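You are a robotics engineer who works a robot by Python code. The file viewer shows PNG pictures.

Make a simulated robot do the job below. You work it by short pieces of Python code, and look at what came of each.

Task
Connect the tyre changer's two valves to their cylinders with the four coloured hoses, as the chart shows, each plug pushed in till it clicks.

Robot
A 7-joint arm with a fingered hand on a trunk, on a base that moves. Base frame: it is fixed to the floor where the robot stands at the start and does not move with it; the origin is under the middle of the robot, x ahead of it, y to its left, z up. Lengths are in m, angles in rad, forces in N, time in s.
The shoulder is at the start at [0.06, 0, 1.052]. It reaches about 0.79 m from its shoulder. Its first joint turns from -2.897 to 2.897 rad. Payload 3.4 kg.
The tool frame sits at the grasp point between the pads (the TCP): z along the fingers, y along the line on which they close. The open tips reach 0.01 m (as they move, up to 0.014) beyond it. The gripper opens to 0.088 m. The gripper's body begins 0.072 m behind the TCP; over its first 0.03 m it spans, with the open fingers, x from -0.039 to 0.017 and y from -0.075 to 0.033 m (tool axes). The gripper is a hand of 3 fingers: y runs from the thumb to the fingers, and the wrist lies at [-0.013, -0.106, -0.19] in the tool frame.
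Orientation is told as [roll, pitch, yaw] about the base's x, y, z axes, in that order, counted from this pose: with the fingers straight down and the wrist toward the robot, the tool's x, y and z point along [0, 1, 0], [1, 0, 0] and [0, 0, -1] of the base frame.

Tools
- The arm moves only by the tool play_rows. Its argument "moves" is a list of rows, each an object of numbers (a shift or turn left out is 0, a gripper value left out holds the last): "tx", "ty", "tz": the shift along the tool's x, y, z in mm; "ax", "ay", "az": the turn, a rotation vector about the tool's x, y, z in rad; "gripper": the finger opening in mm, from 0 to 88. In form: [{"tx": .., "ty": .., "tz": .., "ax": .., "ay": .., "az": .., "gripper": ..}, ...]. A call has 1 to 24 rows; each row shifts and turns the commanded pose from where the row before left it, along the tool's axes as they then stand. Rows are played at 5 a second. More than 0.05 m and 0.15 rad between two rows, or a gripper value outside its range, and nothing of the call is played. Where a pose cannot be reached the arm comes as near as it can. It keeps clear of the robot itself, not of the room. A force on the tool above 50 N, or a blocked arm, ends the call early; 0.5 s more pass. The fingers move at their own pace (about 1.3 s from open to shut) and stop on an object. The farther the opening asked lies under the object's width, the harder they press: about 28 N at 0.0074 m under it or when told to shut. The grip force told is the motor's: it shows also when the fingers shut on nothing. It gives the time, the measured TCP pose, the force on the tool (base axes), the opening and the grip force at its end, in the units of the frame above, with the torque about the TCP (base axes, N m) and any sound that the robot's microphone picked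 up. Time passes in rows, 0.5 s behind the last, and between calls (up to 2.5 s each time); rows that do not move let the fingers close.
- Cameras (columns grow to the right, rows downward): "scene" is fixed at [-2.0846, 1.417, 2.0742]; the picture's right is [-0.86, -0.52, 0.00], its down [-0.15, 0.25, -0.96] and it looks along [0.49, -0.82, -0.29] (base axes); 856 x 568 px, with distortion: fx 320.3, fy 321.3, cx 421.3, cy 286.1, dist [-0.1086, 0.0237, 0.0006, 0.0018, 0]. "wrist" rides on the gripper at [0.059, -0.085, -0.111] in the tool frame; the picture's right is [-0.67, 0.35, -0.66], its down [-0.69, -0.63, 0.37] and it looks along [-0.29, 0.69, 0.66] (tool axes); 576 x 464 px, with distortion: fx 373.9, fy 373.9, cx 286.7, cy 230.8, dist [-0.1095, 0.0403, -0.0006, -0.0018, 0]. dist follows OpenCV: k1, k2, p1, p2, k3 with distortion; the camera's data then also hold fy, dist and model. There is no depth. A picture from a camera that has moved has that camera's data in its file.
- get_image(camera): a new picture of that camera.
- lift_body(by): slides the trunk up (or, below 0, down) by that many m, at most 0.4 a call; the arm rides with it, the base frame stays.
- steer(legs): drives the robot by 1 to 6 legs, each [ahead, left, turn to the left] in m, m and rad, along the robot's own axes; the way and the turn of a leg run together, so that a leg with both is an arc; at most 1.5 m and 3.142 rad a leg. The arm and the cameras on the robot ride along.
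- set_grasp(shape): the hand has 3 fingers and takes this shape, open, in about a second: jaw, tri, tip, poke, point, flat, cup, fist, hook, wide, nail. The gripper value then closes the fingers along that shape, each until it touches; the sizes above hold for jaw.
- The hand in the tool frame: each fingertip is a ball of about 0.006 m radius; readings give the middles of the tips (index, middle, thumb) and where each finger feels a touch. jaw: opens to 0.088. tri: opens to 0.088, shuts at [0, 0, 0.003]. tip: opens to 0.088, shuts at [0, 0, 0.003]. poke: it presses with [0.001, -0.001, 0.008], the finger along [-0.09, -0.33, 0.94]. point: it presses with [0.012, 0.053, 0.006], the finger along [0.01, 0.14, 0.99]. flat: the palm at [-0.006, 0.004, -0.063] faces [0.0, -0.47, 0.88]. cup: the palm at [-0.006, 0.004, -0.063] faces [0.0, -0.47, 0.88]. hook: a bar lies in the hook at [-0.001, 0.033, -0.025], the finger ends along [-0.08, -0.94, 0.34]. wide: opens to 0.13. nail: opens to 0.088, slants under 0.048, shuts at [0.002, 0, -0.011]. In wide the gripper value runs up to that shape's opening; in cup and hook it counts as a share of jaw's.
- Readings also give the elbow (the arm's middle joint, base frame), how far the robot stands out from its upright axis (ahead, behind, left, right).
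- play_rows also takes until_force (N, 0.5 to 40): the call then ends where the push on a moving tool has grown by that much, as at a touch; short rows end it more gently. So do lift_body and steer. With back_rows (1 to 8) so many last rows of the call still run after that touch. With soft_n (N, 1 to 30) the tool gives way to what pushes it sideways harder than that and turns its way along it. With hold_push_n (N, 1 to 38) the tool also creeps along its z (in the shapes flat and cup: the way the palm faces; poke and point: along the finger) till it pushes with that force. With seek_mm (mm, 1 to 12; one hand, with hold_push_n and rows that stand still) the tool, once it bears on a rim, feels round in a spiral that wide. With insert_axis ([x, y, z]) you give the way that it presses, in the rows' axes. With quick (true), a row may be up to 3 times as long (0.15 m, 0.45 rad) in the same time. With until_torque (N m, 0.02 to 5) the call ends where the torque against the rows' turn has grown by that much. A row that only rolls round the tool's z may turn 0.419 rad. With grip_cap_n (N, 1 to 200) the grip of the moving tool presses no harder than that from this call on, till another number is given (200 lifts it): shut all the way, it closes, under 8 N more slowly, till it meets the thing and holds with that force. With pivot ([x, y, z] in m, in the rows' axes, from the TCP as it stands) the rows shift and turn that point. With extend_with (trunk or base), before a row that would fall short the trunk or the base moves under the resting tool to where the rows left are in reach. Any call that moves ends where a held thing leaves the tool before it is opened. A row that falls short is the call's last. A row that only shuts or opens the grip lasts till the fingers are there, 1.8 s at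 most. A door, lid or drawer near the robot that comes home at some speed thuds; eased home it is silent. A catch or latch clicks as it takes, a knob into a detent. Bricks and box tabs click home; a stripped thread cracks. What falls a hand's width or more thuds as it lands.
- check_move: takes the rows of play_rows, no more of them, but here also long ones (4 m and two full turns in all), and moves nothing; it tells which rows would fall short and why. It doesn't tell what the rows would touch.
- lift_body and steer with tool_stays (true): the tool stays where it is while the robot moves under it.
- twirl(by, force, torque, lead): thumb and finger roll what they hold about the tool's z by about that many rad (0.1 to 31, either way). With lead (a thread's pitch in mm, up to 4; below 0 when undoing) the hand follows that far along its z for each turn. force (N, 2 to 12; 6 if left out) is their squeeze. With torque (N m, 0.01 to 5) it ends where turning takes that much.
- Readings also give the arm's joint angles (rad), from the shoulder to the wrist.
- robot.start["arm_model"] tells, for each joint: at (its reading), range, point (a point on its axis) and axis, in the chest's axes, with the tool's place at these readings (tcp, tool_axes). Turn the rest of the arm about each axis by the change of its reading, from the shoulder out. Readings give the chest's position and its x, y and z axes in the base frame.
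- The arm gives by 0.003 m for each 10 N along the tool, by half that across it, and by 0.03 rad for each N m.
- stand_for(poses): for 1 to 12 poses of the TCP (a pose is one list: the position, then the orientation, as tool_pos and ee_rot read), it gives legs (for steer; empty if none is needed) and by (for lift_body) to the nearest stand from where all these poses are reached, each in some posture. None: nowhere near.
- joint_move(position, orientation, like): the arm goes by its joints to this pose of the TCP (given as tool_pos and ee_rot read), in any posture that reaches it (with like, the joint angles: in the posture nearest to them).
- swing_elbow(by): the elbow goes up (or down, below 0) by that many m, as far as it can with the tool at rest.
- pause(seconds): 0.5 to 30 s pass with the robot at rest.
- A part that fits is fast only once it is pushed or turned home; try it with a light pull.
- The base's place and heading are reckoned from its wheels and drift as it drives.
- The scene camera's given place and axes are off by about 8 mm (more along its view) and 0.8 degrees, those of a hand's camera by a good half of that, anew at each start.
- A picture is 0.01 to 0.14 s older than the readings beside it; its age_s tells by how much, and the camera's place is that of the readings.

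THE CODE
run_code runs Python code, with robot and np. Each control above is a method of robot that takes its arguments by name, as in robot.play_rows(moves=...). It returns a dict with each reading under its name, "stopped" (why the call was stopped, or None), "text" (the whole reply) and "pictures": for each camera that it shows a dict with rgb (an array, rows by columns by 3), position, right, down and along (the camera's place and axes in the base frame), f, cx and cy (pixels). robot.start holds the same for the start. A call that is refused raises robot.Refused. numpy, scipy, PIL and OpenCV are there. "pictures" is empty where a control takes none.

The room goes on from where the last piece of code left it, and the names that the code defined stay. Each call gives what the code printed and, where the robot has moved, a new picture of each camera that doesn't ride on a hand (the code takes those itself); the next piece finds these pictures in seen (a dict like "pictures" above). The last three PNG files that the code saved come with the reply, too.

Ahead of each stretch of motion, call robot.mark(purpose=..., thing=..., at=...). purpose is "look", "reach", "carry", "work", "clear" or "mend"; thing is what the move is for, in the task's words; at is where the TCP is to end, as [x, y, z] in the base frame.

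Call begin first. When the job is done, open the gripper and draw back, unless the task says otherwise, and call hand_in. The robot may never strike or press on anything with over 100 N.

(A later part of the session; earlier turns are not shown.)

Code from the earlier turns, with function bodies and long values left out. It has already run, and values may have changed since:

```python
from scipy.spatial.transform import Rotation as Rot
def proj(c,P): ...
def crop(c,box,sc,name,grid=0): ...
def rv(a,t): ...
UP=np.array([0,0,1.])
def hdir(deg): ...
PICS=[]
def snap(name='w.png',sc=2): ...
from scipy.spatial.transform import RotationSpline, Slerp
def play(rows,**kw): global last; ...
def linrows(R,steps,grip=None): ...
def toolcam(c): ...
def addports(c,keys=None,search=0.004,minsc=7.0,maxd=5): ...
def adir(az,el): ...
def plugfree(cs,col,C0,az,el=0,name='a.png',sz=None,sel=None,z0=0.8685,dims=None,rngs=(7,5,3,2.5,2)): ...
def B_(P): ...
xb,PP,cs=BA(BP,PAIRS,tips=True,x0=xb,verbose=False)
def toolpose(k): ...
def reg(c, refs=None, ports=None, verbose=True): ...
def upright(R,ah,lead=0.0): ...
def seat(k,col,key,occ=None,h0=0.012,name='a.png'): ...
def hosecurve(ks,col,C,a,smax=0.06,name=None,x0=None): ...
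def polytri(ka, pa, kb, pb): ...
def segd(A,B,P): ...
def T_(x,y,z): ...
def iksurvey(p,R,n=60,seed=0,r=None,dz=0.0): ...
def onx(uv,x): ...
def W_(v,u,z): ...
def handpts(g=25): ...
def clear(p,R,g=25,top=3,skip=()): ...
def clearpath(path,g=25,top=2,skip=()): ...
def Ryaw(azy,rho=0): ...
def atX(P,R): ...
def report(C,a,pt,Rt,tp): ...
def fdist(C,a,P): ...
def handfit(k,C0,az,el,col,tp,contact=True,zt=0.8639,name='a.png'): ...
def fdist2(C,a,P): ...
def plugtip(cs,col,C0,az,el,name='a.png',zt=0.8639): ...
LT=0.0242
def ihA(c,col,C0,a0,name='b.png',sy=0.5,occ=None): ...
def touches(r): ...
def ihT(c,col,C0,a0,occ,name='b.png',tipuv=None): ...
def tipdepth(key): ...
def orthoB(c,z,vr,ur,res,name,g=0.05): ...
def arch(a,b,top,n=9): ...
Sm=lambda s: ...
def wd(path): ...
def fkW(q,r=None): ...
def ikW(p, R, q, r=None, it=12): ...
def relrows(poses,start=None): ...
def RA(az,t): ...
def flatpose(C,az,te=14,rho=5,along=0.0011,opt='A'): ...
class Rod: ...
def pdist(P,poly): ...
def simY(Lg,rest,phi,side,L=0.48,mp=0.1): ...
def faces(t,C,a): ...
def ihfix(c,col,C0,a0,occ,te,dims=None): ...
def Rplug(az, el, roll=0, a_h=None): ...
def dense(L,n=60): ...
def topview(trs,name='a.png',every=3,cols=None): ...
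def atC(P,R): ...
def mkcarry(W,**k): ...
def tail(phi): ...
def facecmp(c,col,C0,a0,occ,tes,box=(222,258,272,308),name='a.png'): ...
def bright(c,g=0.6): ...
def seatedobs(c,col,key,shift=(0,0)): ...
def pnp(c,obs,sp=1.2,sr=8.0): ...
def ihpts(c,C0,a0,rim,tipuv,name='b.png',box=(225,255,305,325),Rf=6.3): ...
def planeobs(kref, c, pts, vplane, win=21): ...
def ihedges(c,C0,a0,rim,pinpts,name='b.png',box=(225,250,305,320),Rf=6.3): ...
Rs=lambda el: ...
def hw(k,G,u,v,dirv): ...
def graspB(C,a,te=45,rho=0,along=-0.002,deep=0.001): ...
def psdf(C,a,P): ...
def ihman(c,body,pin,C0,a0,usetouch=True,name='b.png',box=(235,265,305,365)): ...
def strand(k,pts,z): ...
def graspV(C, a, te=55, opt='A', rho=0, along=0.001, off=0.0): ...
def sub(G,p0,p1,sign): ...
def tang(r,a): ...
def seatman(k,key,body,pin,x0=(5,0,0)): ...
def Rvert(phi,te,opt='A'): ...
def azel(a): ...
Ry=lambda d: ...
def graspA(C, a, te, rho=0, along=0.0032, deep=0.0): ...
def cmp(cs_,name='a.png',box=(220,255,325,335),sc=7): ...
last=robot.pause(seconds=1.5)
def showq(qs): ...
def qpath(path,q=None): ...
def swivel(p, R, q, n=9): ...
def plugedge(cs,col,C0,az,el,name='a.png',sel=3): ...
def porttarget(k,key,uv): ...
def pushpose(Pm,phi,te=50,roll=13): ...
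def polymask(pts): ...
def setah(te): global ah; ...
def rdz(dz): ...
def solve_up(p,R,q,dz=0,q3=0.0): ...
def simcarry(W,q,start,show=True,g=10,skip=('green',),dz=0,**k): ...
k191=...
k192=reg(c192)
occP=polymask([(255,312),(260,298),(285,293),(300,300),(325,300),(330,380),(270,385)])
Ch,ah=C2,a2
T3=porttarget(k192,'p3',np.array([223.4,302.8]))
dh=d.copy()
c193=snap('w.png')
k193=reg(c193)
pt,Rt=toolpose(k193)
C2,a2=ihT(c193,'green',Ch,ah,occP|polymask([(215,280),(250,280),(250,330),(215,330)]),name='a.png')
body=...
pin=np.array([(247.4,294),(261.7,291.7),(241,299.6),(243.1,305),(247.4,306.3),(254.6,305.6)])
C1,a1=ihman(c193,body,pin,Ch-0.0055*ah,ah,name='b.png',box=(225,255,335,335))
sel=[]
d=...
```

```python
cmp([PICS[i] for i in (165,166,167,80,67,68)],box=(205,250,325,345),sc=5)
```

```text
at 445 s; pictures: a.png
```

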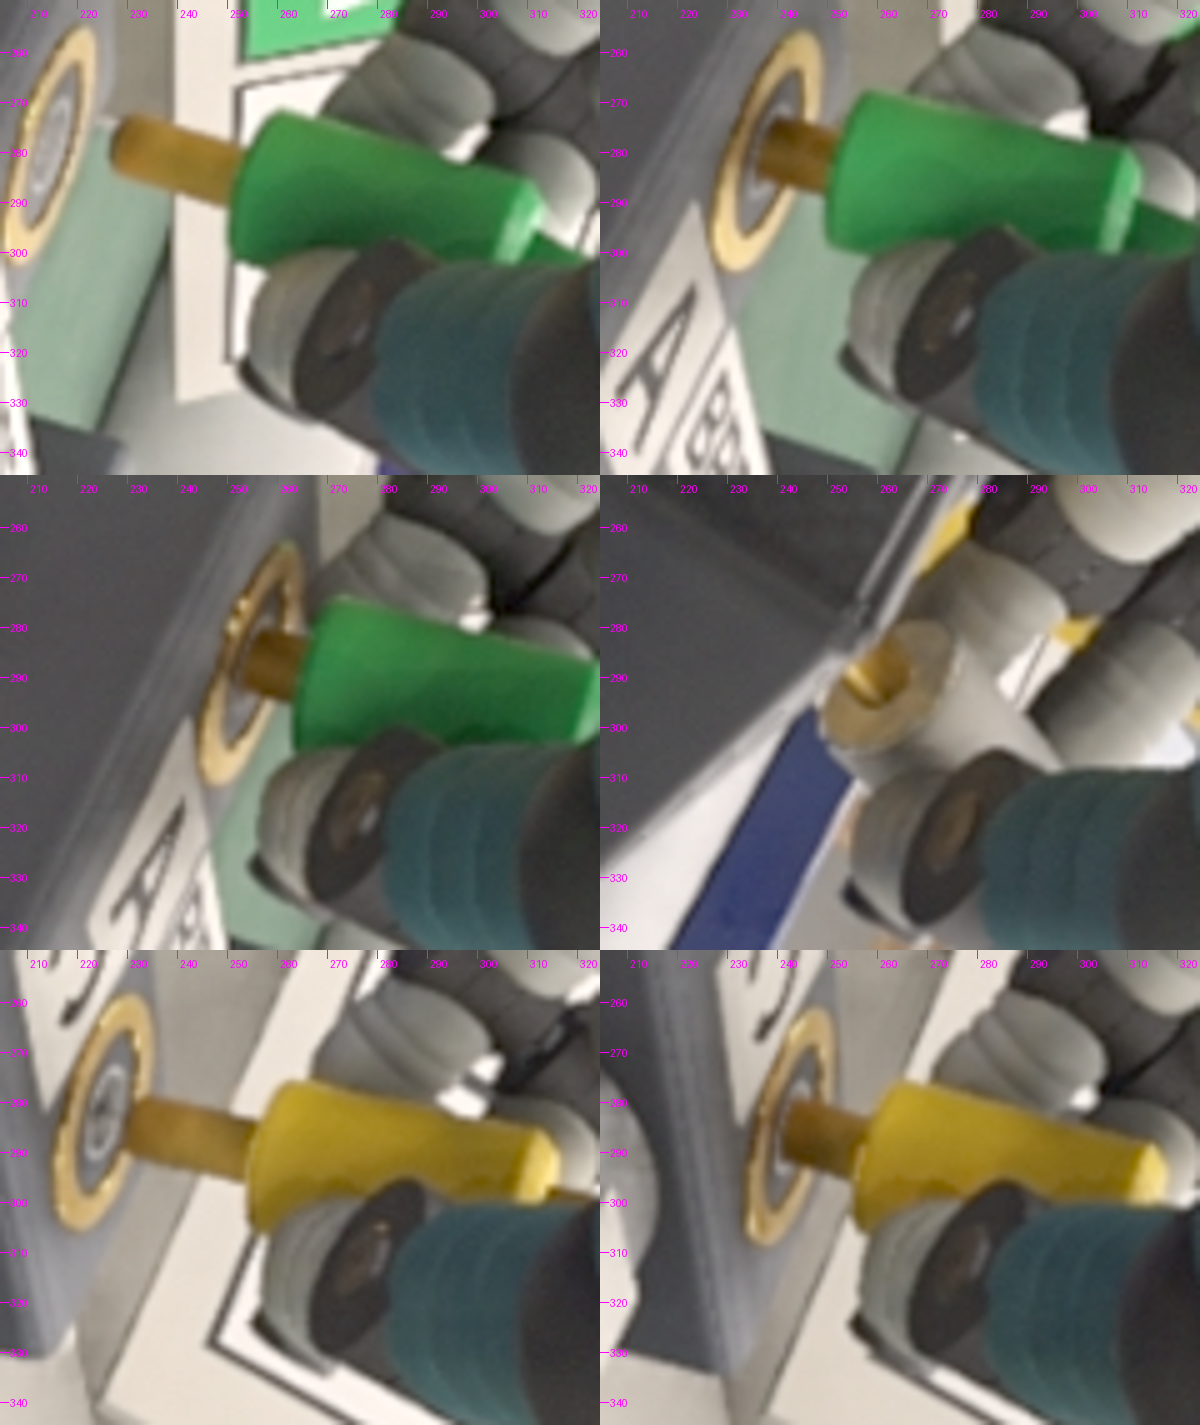

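```python
dn=np.array(k193['down'],float); dn[2]=0; dn/=np.linalg.norm(dn)
rows=[dict(gripper=2.5)]+linrows(Rt,[dn*0.0004-UP*0.0017,-UP*0.0016,-UP*0.0014])
play(rows,grip_cap_n=8)
c194=snap('w.png'); k194=reg(c194); pt,Rt=toolpose(k194)
cmp([c193,c194],box=(225,260,335,340))
```

```text
stopped None
time_s 446.8
tool_pos [0.9177, -0.0986, 0.9164]
ee_rot [-0.409, -0.22, 0.147]
contact_force [-0.1, 0.5, -1.5]
moment [-0.06, -0.02, -0.02]
finger_gap 0.0035
grasp_force 2.7
fingertips [[0.0048, 0.0058, 0.0034], [-0.0092, 0.0064, 0.0018], [0.0, -0.0053, 0.0019]]
joint angles [-0.37, 0.372, -0.469, 2.128, -2.135, 0.316, 2.077]
elbow [0.5433, -0.069, 1.2847]
   touch: [[0.0042, 0.006, -0.0024], -, [0.0013, -0.0045, -0.0031]]
   joints allow a turn about the tool's z of: [2.967, -6.109]
   robot x, y, heading: [0.3829, -0.1507, 0.276]
   chest position: [0.3788, -0.1466, 1.0541]
Traceback (most recent call last):
  File "code368", line 4, in <module>
    c194=snap('w.png'); k194=reg(c194); pt,Rt=toolpose(k194)
                             ~~~^^^^^^
  File "code66", line 27, in reg
    o=least_squares(res,np.zeros(6)); k=corr(c,MNT,o.x); k['kp'],k['de']=feats(k0); REG[id(c)]=k
ValueError: operands could not be broadcast together with shapes (407,) (216,)
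at 447 s; pictures: scene, w.png
```

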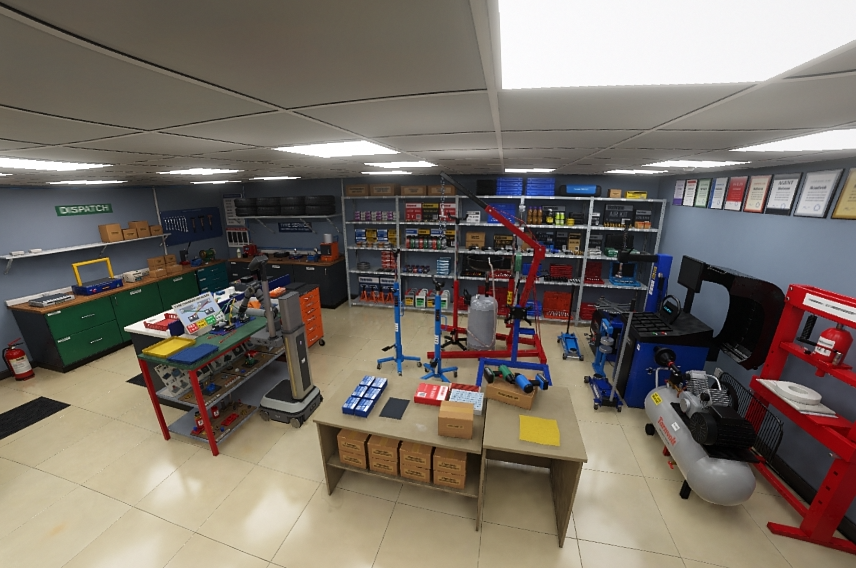

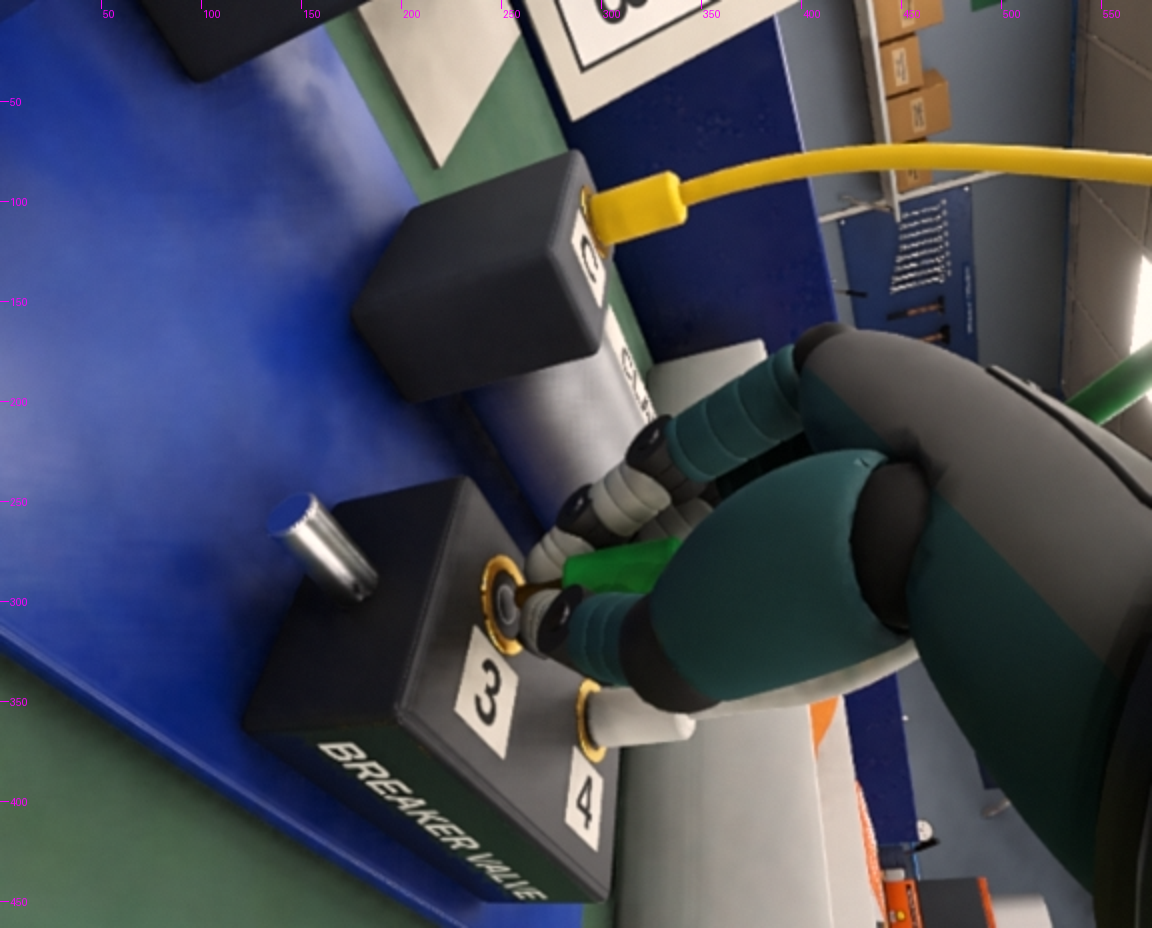

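```python
addports(c194,['p3'],maxd=9); k194=reg(c194,refs=[k192,k191]); pt,Rt=toolpose(k194)
crop(bright(c194,0.5),(235,255,350,335),10,'a.png',5)
```

```text
p3 [252.7 301.8] [ 0.4 -0.8] 9.18 7.8 True
reg [ 0.1 -0.1 -0.5  0.2  0.7 -1.4] [154, 39] 1 tool [ 0.9192 -0.1002  0.9165] read [ 0.9177 -0.0986  0.9164]
at 447 s; pictures: a.png
```

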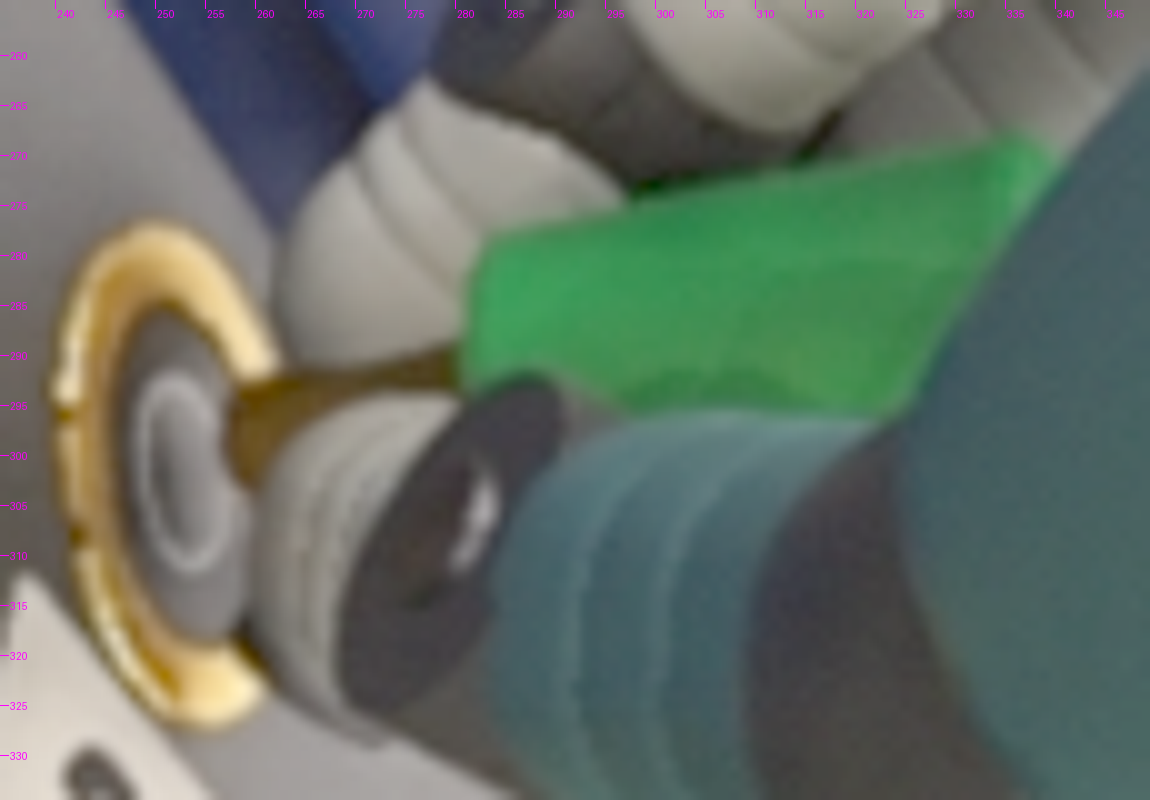

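```python
body=np.array([(284.5,278),(299.5,274.2),(319.5,270.5),(335.5,267.7),(339,269.5),(282,281),(280.8,286.5),(281,292.5)])
pin=np.array([(264.5,291.7),(278.5,289.5),(257.3,295.5),(257.1,299.5),(259,303)])
C3,a3=ihman(c194,body,pin,C1-0.0065*a1,a1,name='b.png',box=(235,255,350,335))
print(azel(Rt@a3),'tip-port',B_(pt+Rt@(C3+LT*a3)-PP['p3'])*1e3)
report(C3,a3,np.zeros(3),np.eye(3),last['fingertips'])
print(clear(pt,Rt,3,3,('green',)))
s=robot.get_image(camera='scene')['pictures']['scene']
crop(bright(s,0.8),(205,290,265,340),16,'s.png',10)
```

```text
C [ -4.7   5.8 -12.5] a [ 0.374 -0.256  0.892] te 67.3 tip [ 4.3 -0.4  9.1] res [-0.9  1.3  2.9] rms 1.06 sd [0.5 0.9 1.  1.  0.7]
(-170, -88) tip-port [ 2.3 -1.6  1.9]
 tool C [ -4.7   5.8 -12.5] a [ 0.374 -0.256  0.892] t_eff 67.3
   index along 17.7 dist 5.4 deep -2.5
   middle along 10.9 dist 10.3 deep 9.4
   thumb along 17.4 dist 7.0 deep 1.2
[(np.float64(1.7), 'V34', 'thumb'), (np.float64(21.4), 'cylCD', 'index'), (np.float64(25.6), 'w4plug', 'middle')]
at 447 s; pictures: b.png, s.png
```

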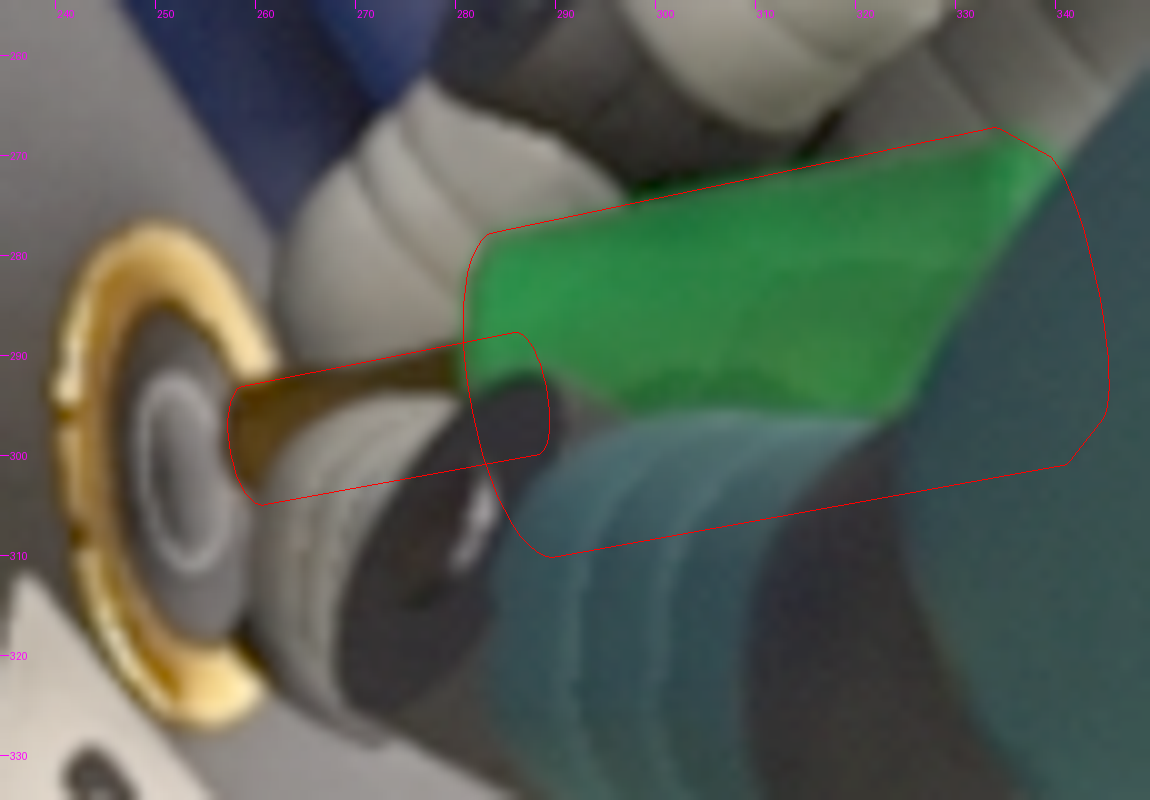

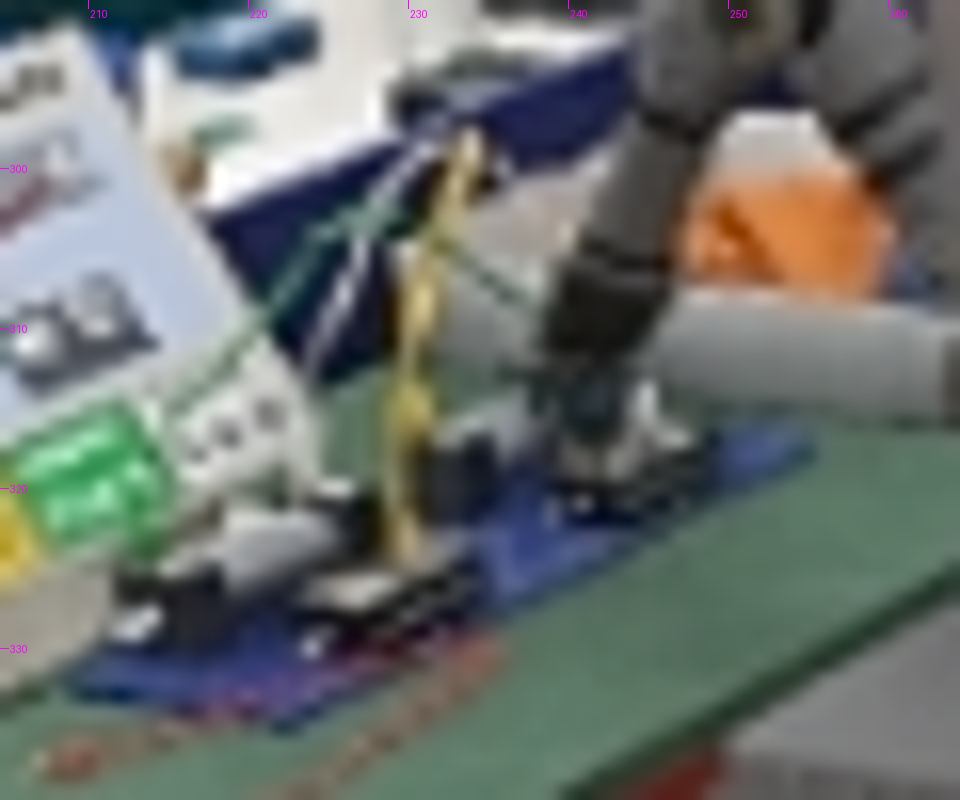

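```python
Ch=np.array([-0.0042,0.005,-0.0128]); ah=a3; tipT=Ch+LT*ah
tip0=pt+Rt@tipT; print(B_(tip0-PP['p3'])*1e3)
ax=np.cross(UP,hdir(82+16)); R=rv(ax,np.radians(12))@Rt; print(azel(R@ah))
tip1=PP['p3']+W_(0.0005,0.0003,0.0022)
SL=Slerp([0,1],Rot.from_matrix([Rt,R]))
poses=[(tip0+(tip1-tip0)*w-SL(w).as_matrix()@tipT,SL(w).as_matrix()) for w in (0.3,0.7,1.0)]
print([clear(p,R_,g,2,('green',)) for (p,R_),g in zip(poses[-1:]*2,(3,9))], qpath(poses).round(2))
robot.mark(purpose='mend',thing='green hose plug',at=list(map(float,poses[-1][0])))
play(relrows(poses,start=(pt,Rt))+[{},{},dict(gripper=8.5),{}],grip_cap_n=8)
c195=snap('w.png')
crop(bright(c195,0.5),(225,255,350,335),9,'a.png',5)
```

```text
[ 1.5 -1.   1.8]
(-108, -77)
[[(np.float64(2.4), 'V34', 'thumb'), (np.float64(20.2), 'cylCD', 'index')], [(np.float64(1.7), 'V34', 'thumb'), (np.float64(19.2), 'cylCD', 'index')]] [[-0.28  0.37 -0.33  2.13 -2.05  0.41  1.94]
 [-0.27  0.38 -0.28  2.12 -1.99  0.5   1.84]
 [-0.27  0.4  -0.26  2.12 -1.96  0.57  1.79]]
stopped None
time_s 448.9
tool_pos [0.9166, -0.0973, 0.9157]
ee_rot [-0.622, -0.215, 0.195]
contact_force [-0.9, 0.3, -0.3]
moment [0.01, -0.02, 0.02]
finger_gap 0.0073
grasp_force 0.1
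fingertips [[0.004, 0.0089, 0.0037], [-0.0095, 0.0096, 0.0034], [0.0005, -0.0085, 0.0018]]
joint angles [-0.492, 0.435, -0.501, 2.121, -1.963, 0.485, 1.861]
elbow [0.5482, -0.0471, 1.2797]
   mean force: [-0.14, -0.19, -0.23]
   joints allow a turn about the tool's z of: [2.793, -6.109]
   robot x, y, heading: [0.3829, -0.1507, 0.276]
   chest position: [0.3787, -0.1465, 1.0542]
at 449 s; pictures: scene, w.png, a.png
```

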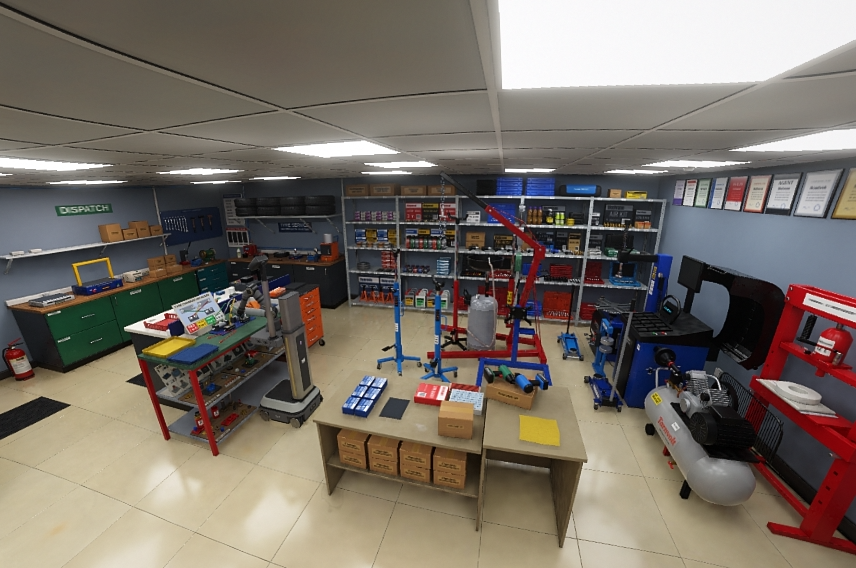

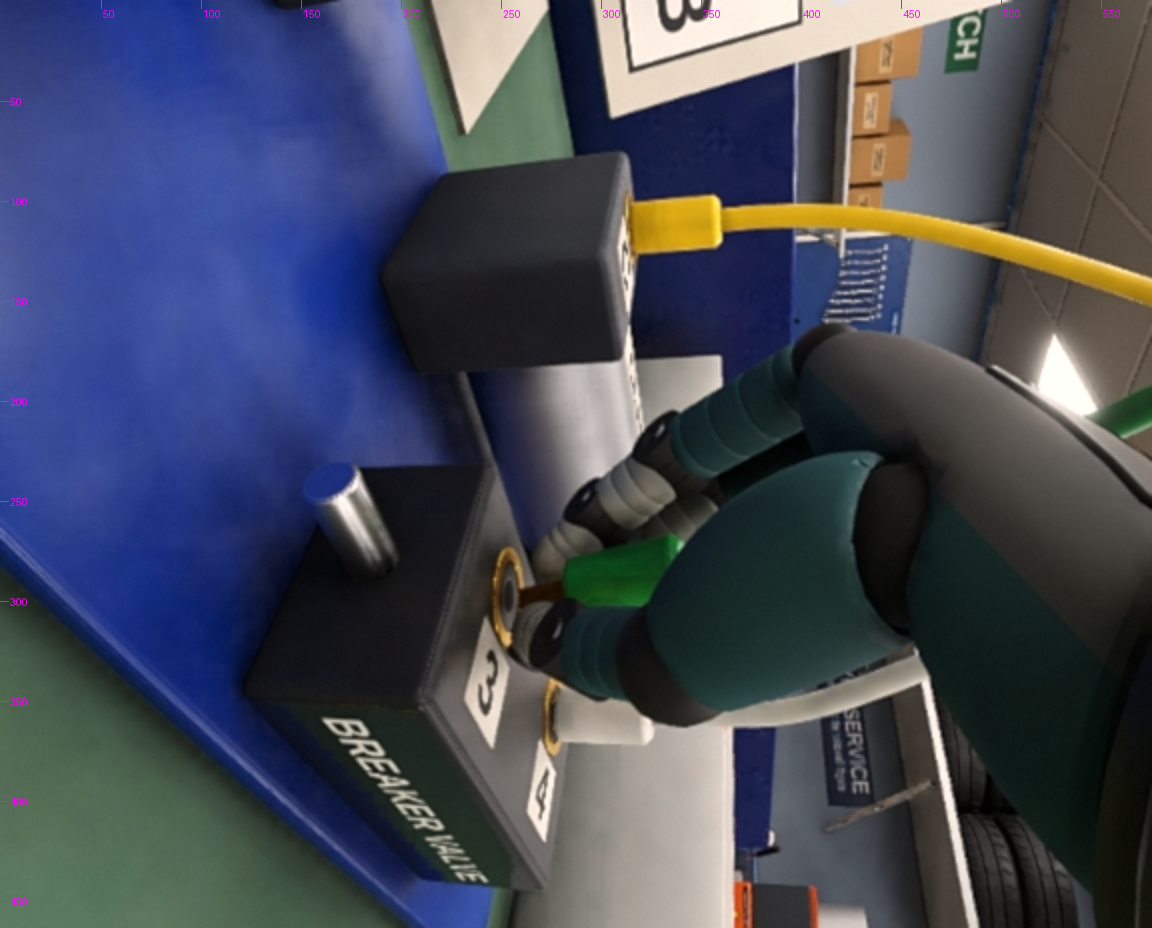

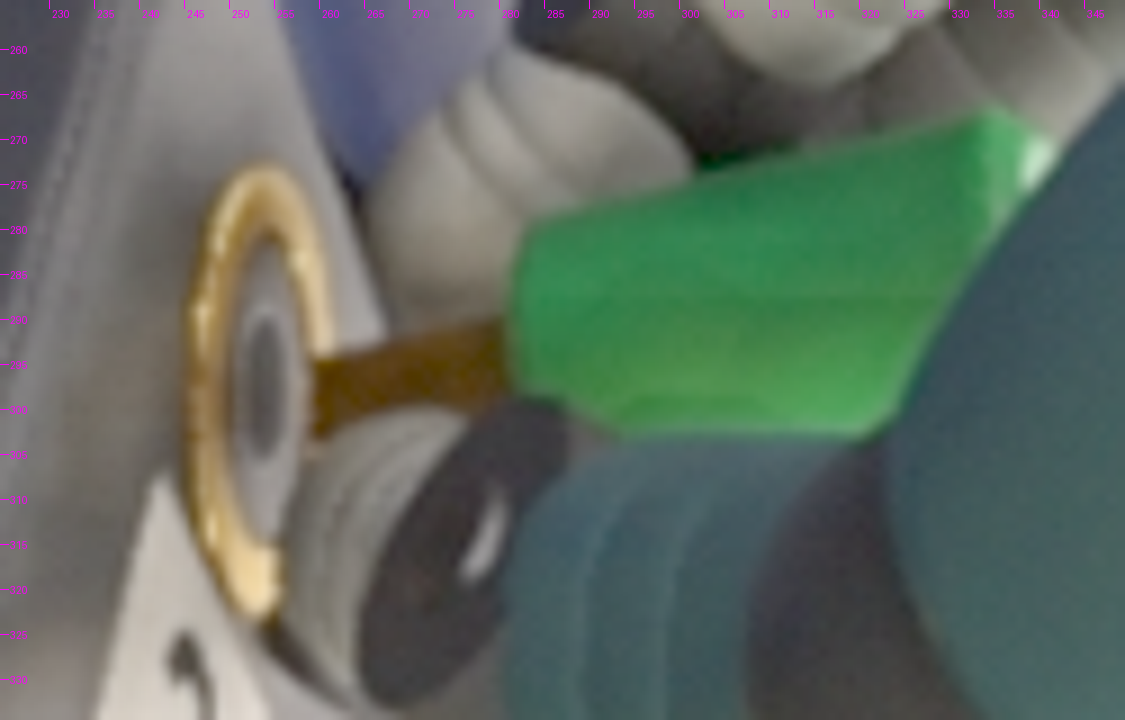

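```python
play([dict(gripper=12),{}],grip_cap_n=8)
c196=snap(None)
cmp([c195,c196],box=(230,255,345,335),sc=6)
```

```text
stopped None
time_s 449.7
tool_pos [0.9166, -0.0973, 0.9157]
ee_rot [-0.622, -0.215, 0.195]
contact_force [-0.8, -0.2, -1.2]
moment [-0.02, 0.0, 0.0]
finger_gap 0.0112
grasp_force 0.1
fingertips [[0.0041, 0.0112, 0.0031], [-0.0088, 0.0112, 0.0032], [0.0003, -0.0115, 0.0019]]
joint angles [-0.492, 0.435, -0.501, 2.121, -1.963, 0.485, 1.861]
elbow [0.5482, -0.0471, 1.2797]
   mean force: [-0.18, -0.19, 0.05]
   joints allow a turn about the tool's z of: [2.793, -6.109]
   robot x, y, heading: [0.3829, -0.1507, 0.276]
   chest position: [0.3787, -0.1465, 1.0542]
at 450 s; pictures: scene, a.png
```

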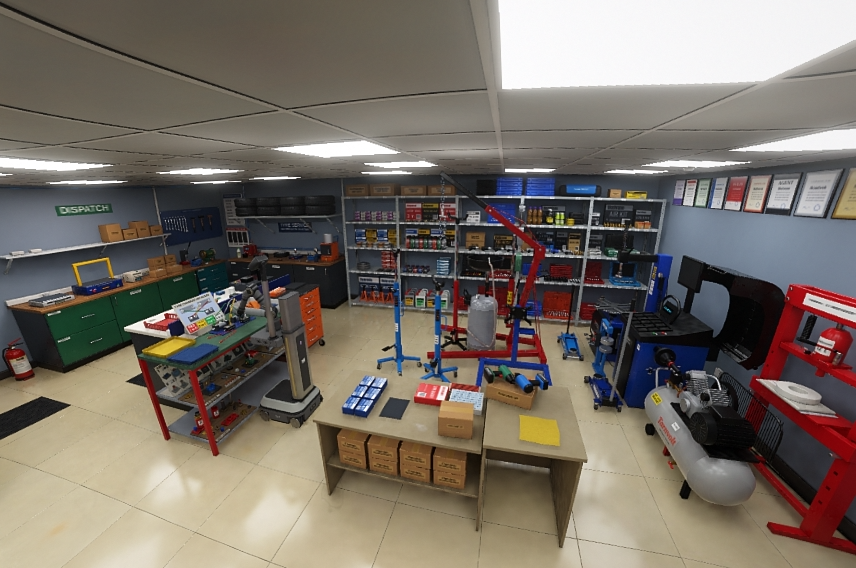

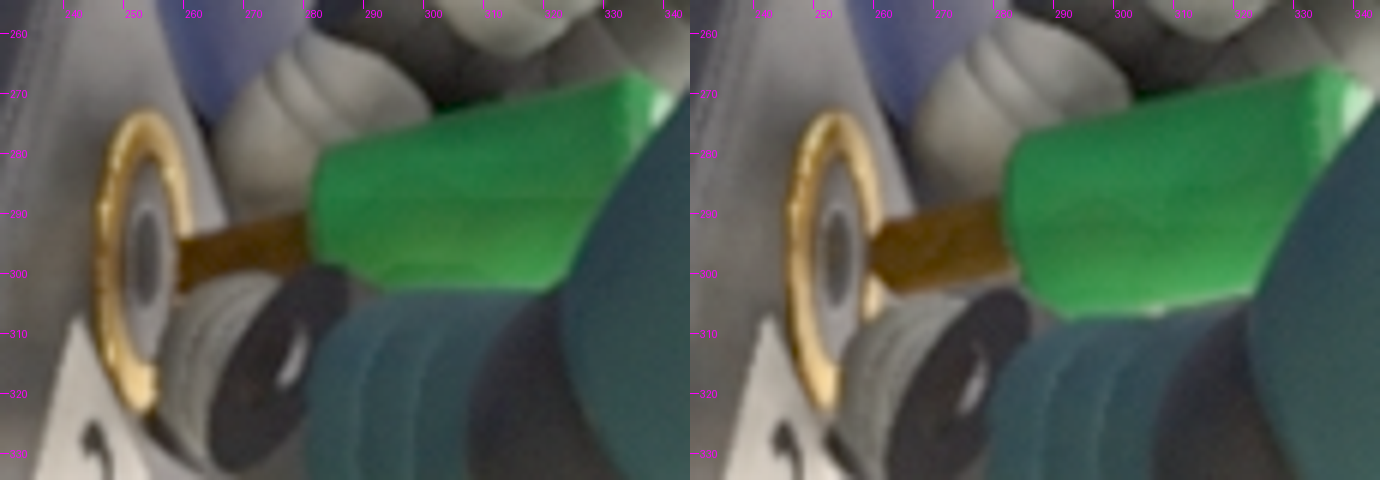

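```python
addports(c196,['p3'],maxd=9); k196=reg(c196,refs=[k192,k191,k194]); pt,Rt=toolpose(k196)
t=toolcam(c196); t['occ']=polymask([(255,312),(262,304),(282,302),(290,307),(320,304),(326,292),(340,272),(350,272),(350,380),(270,385)])
C4,az4,el4=plugfree([t],'green',C3,np.degrees(np.arctan2(a3[1],a3[0])),np.degrees(np.arcsin(a3[2])),name='a.png',rngs=(5,3,2.5,2,2)); a4=adir(az4,el4)
print(C4*1e3,a4,azel(Rt@a4),'tip-port',B_(pt+Rt@(C4+LT*a4)-PP['p3'])*1e3)
report(C4,a4,np.zeros(3),np.eye(3),last['fingertips'])
crop(bright(c196,0.5),(240,255,350,325),10,'b.png',5)
```

```text
p3 [253.9 296.9] [ 0.9 -0.2] 8.92 7.4 True
reg [ 0.5  0.2 -0.5 -0.4  0.8 -1. ] [55, 85, 81] 1 tool [ 0.9171 -0.0986  0.9166] read [ 0.9166 -0.0973  0.9157]
plug [-0.0046  0.0062 -0.0133] az -37.6 el 60.0 err 0.343 []
[ -4.56760084   6.24885434 -13.32342003] [ 0.39628755 -0.30551664  0.86580354] (-123, -78) tip-port [-0.3 -0.   2.7]
 tool C [ -4.6   6.2 -13.3] a [ 0.396 -0.306  0.866] t_eff 65.4
   index along 16.1 dist 10.4 deep -1.0
   middle along 11.1 dist 13.9 deep 10.2
   thumb along 20.5 dist 12.2 deep 1.8
at 450 s; pictures: a.png, b.png
```

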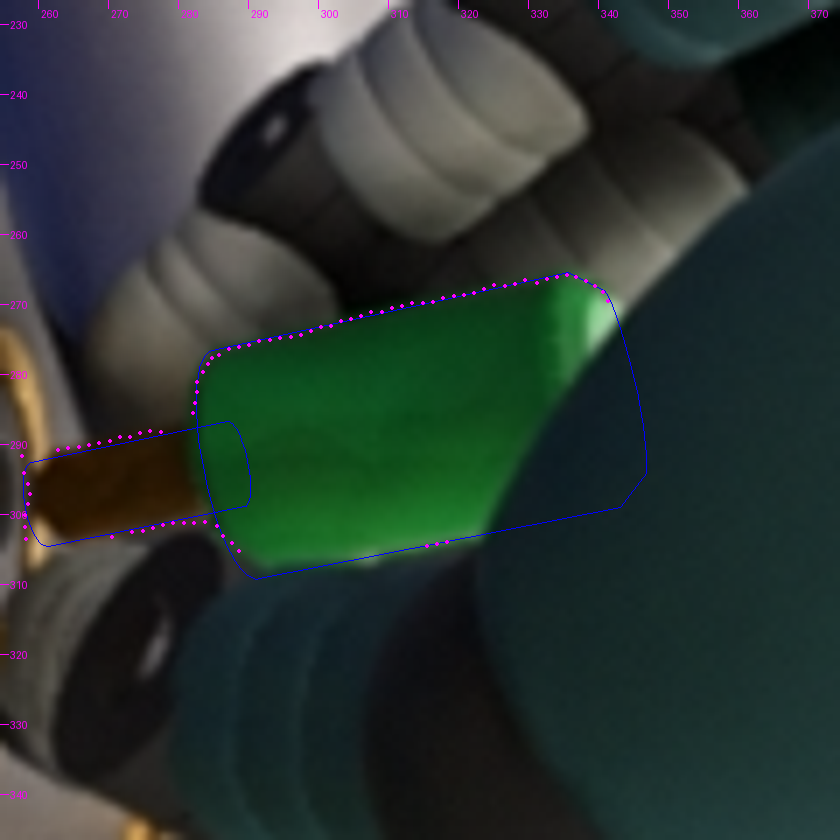

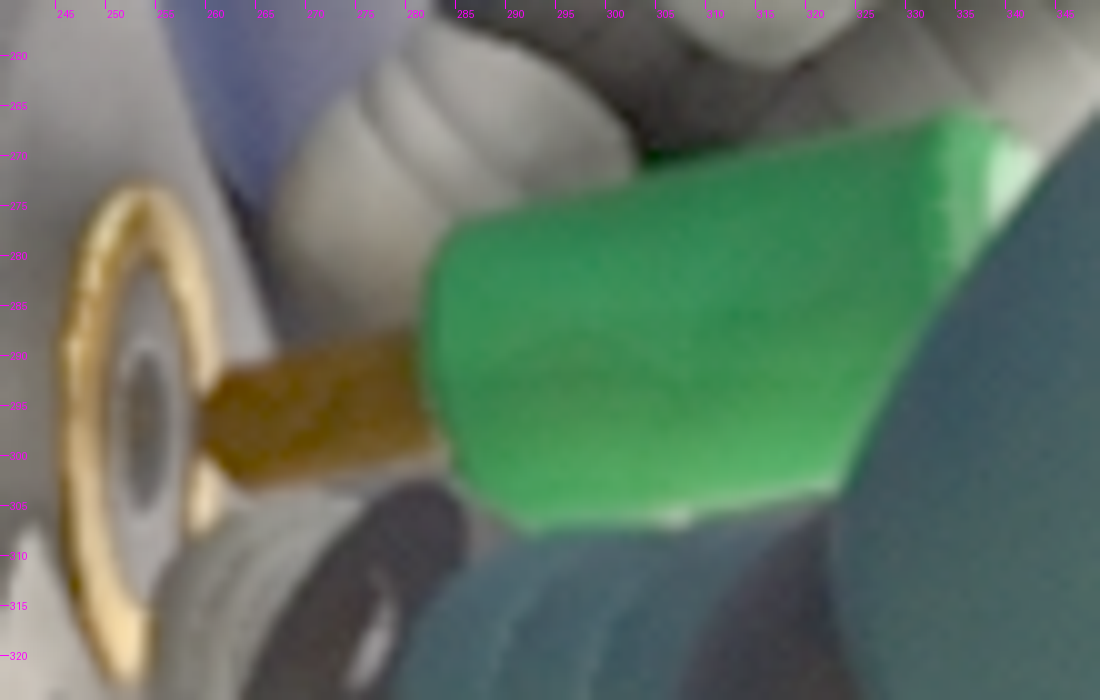

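```python
Ch,ah=C4,a4; tipT=Ch+LT*ah; tip0=pt+Rt@tipT
ax=np.cross(UP,hdir(75+16)); R1=rv(ax,np.radians(7))@Rt
p1=tip0-R1@tipT; aw=R1@ah; print(azel(aw))
poses=[(p1-aw*0.001,R1),(p1-aw*0.008,R1)]
print([clear(p,R_,13,2,('green',)) for (p,R_) in poses])
play(relrows(poses,start=(pt,Rt)))
c197=snap('w.png')
cmp([c196,c197],box=(215,255,345,335),sc=6)
```

```text
(-117, -71)
[[(np.float64(2.3), 'V34', 'thumb'), (np.float64(17.5), 'cylCD', 'index')], [(np.float64(8.9), 'V34', 'thumb'), (np.float64(19.5), 'cylCD', 'index')]]
stopped None
time_s 450.8
tool_pos [0.9159, -0.094, 0.9239]
ee_rot [-0.75, -0.193, 0.222]
contact_force [-0.2, -0.9, -0.7]
moment [0.02, 0.01, -0.03]
finger_gap 0.0112
grasp_force 0.1
fingertips [[0.0041, 0.0112, 0.0031], [-0.0088, 0.0112, 0.0032], [0.0003, -0.0115, 0.0019]]
joint angles [-0.586, 0.476, -0.55, 2.094, -1.841, 0.562, 1.707]
elbow [0.5454, -0.0312, 1.272]
   joints allow a turn about the tool's z of: [2.618, -0.349]
   robot x, y, heading: [0.3829, -0.1507, 0.276]
   chest position: [0.3792, -0.1467, 1.0548]
at 451 s; pictures: scene, w.png, a.png
```

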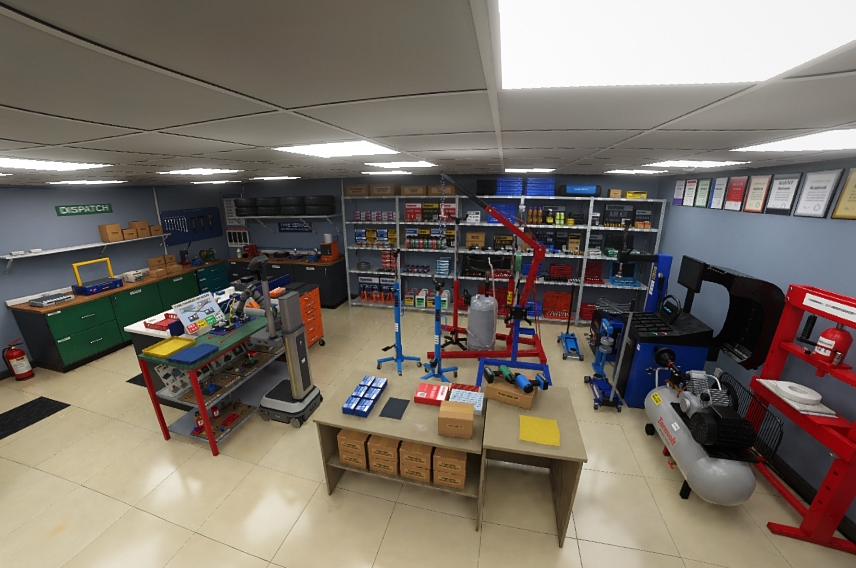

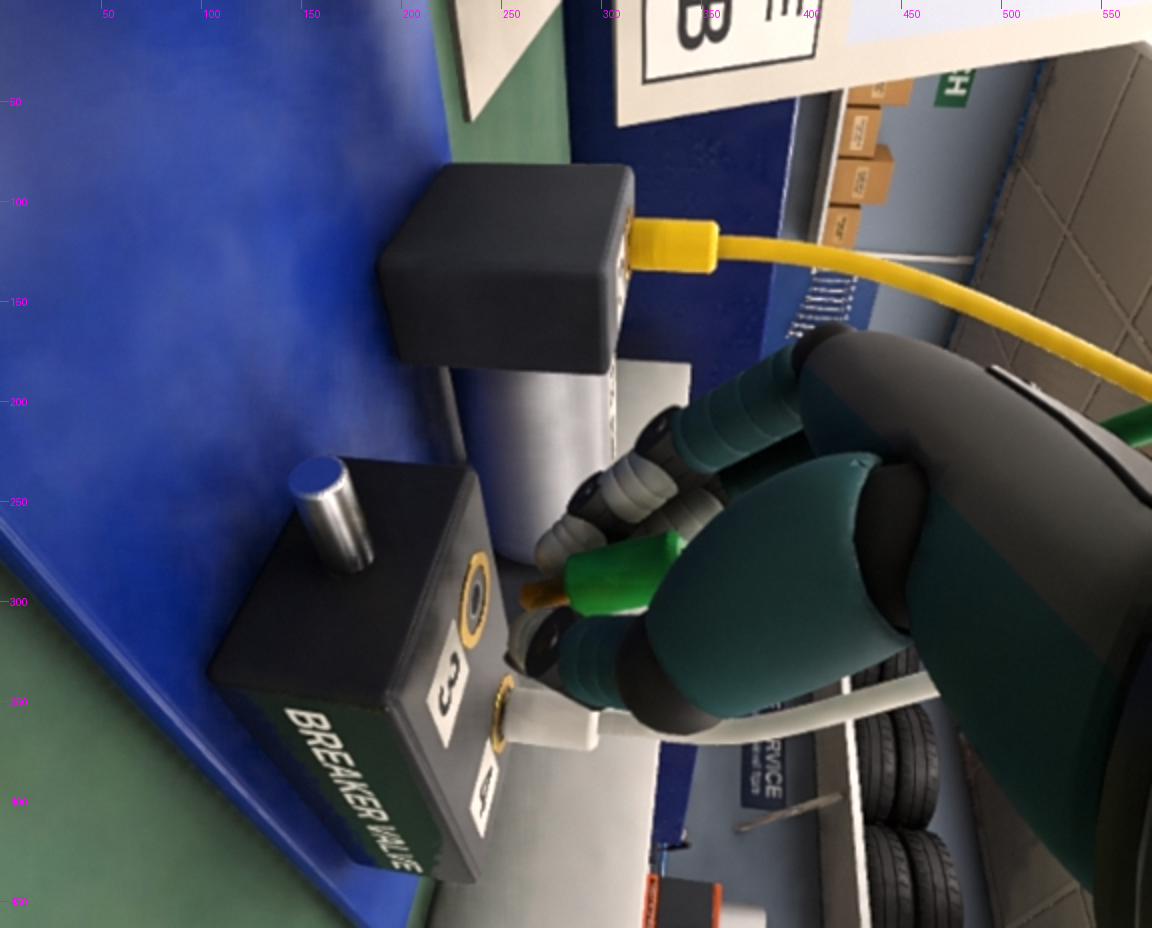

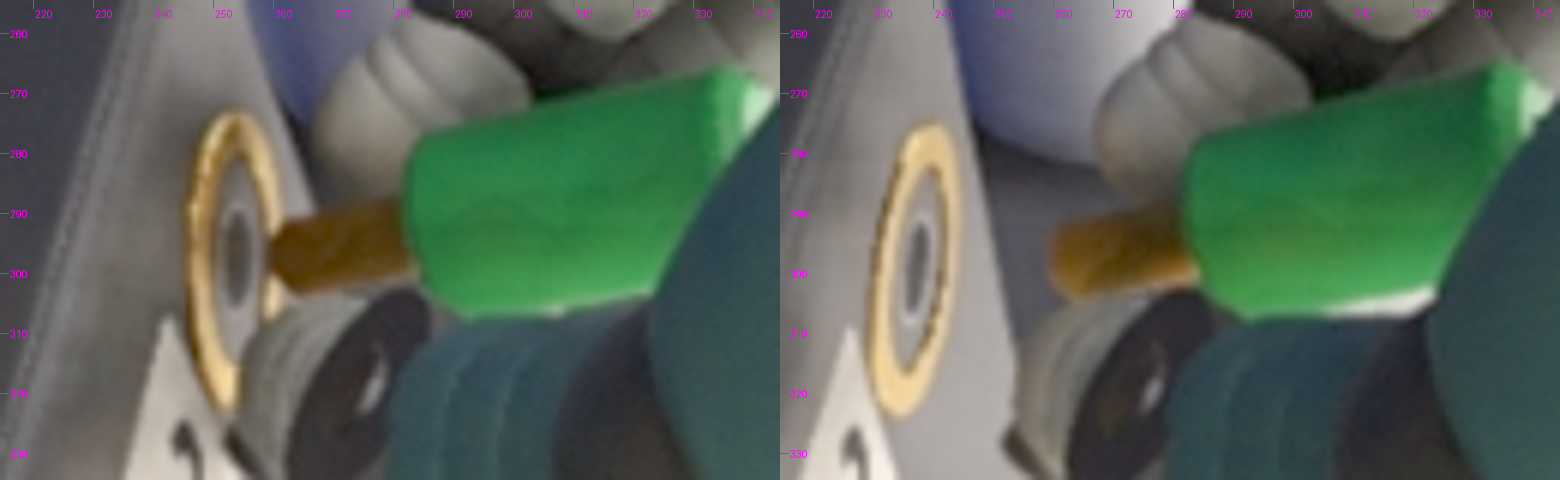

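```python
addports(c197,['p3'],maxd=9); k197=reg(c197,refs=[k192,k191,k196]); pt,Rt=toolpose(k197)
t=toolcam(c197); t['occ']=polymask([(255,312),(262,304),(282,302),(290,307),(320,304),(326,292),(340,272),(350,272),(350,380),(270,385)])
C4,az4,el4=plugfree([t],'green',C4,az4,el4,name=None,rngs=(5,3,2.5,2,2)); a4=adir(az4,el4)
print(C4*1e3,a4,azel(Rt@a4),'tip-port',B_(pt+Rt@(C4+LT*a4)-PP['p3'])*1e3)
Ch,ah=C4,a4; tipT=Ch+LT*ah
for lean,azl in ((28,65),(35,65),(42,65),(35,50),(35,80)):
    aw=adir(azl+180+16,-(90-lean)); a0=Rt@ah; ax=np.cross(a0,aw); R=rv(ax/np.linalg.norm(ax),np.arcsin(np.linalg.norm(ax)))@Rt
    p=PP['p3']-aw*0.016-R@tipT
    print(lean,azl,ikW(p,R,last['joint angles'],it=15)[0].round(2),[(float(a),b,c) for a,b,c in clear(p,R,13,4,('green',))])
crop(bright(c197,0.6),(500,150,576,260),8,'a.png',5)
s=robot.get_image(camera='scene')['pictures']['scene']
crop(bright(s,0.8),(205,290,265,340),16,'s.png',10)
```

```text
p3 [237.5 299.5] [ 2.8 -1.6] 9.15 8.5 True
reg [-0.1 -1.2 -1.3 -1.  -0.7  0.2] [49, 60, 142] 1 tool [ 0.9169 -0.0952  0.9241] read [ 0.9159 -0.094   0.9239]
plug [-0.0049  0.007  -0.0127] az -36.9 el 64.0 err 0.279 []
[ -4.9220425    7.01381698 -12.66022489] [ 0.35124851 -0.26339205  0.89847043] (-107, -68) tip-port [ 1.8  0.  10.6]
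28 65 [-0.63  0.53 -0.55  2.01 -1.59  0.61  1.42] [(12.8, 'V34', 'index'), (15.9, 'cylCD', 'index'), (22.9, 'yellow', 'palm'), (28.2, 'sp34', 'thumb')]
35 65 [-0.65  0.59 -0.53  1.97 -1.53  0.69  1.31] [(10.7, 'V34', 'index'), (11.7, 'cylCD', 'index'), (13.5, 'yellow', 'palm'), (26.7, 'sp34', 'thumb')]
42 65 [-0.66  0.66 -0.52  1.92 -1.49  0.77  1.22] [(5.0, 'yellow', 'palm'), (8.4, 'V34', 'index'), (8.7, 'cylCD', 'index'), (24.4, 'V12', 'cam')]
35 50 [-0.55  0.59 -0.47  1.84 -1.23  0.69  0.97] [(-4.2, 'yellow', 'wrist'), (5.7, 'cylCD', 'index'), (10.1, 'V34', 'index'), (28.7, 'sp34', 'thumb')]
35 80 [-0.67  0.59 -0.54  2.08 -1.84  0.77  1.66] [(10.7, 'V34', 'thumb'), (19.0, 'cylCD', 'index'), (24.8, 'sp34', 'thumb'), (25.0, 'yellow', 'palm')]
at 451 s; pictures: a.png, s.png
```

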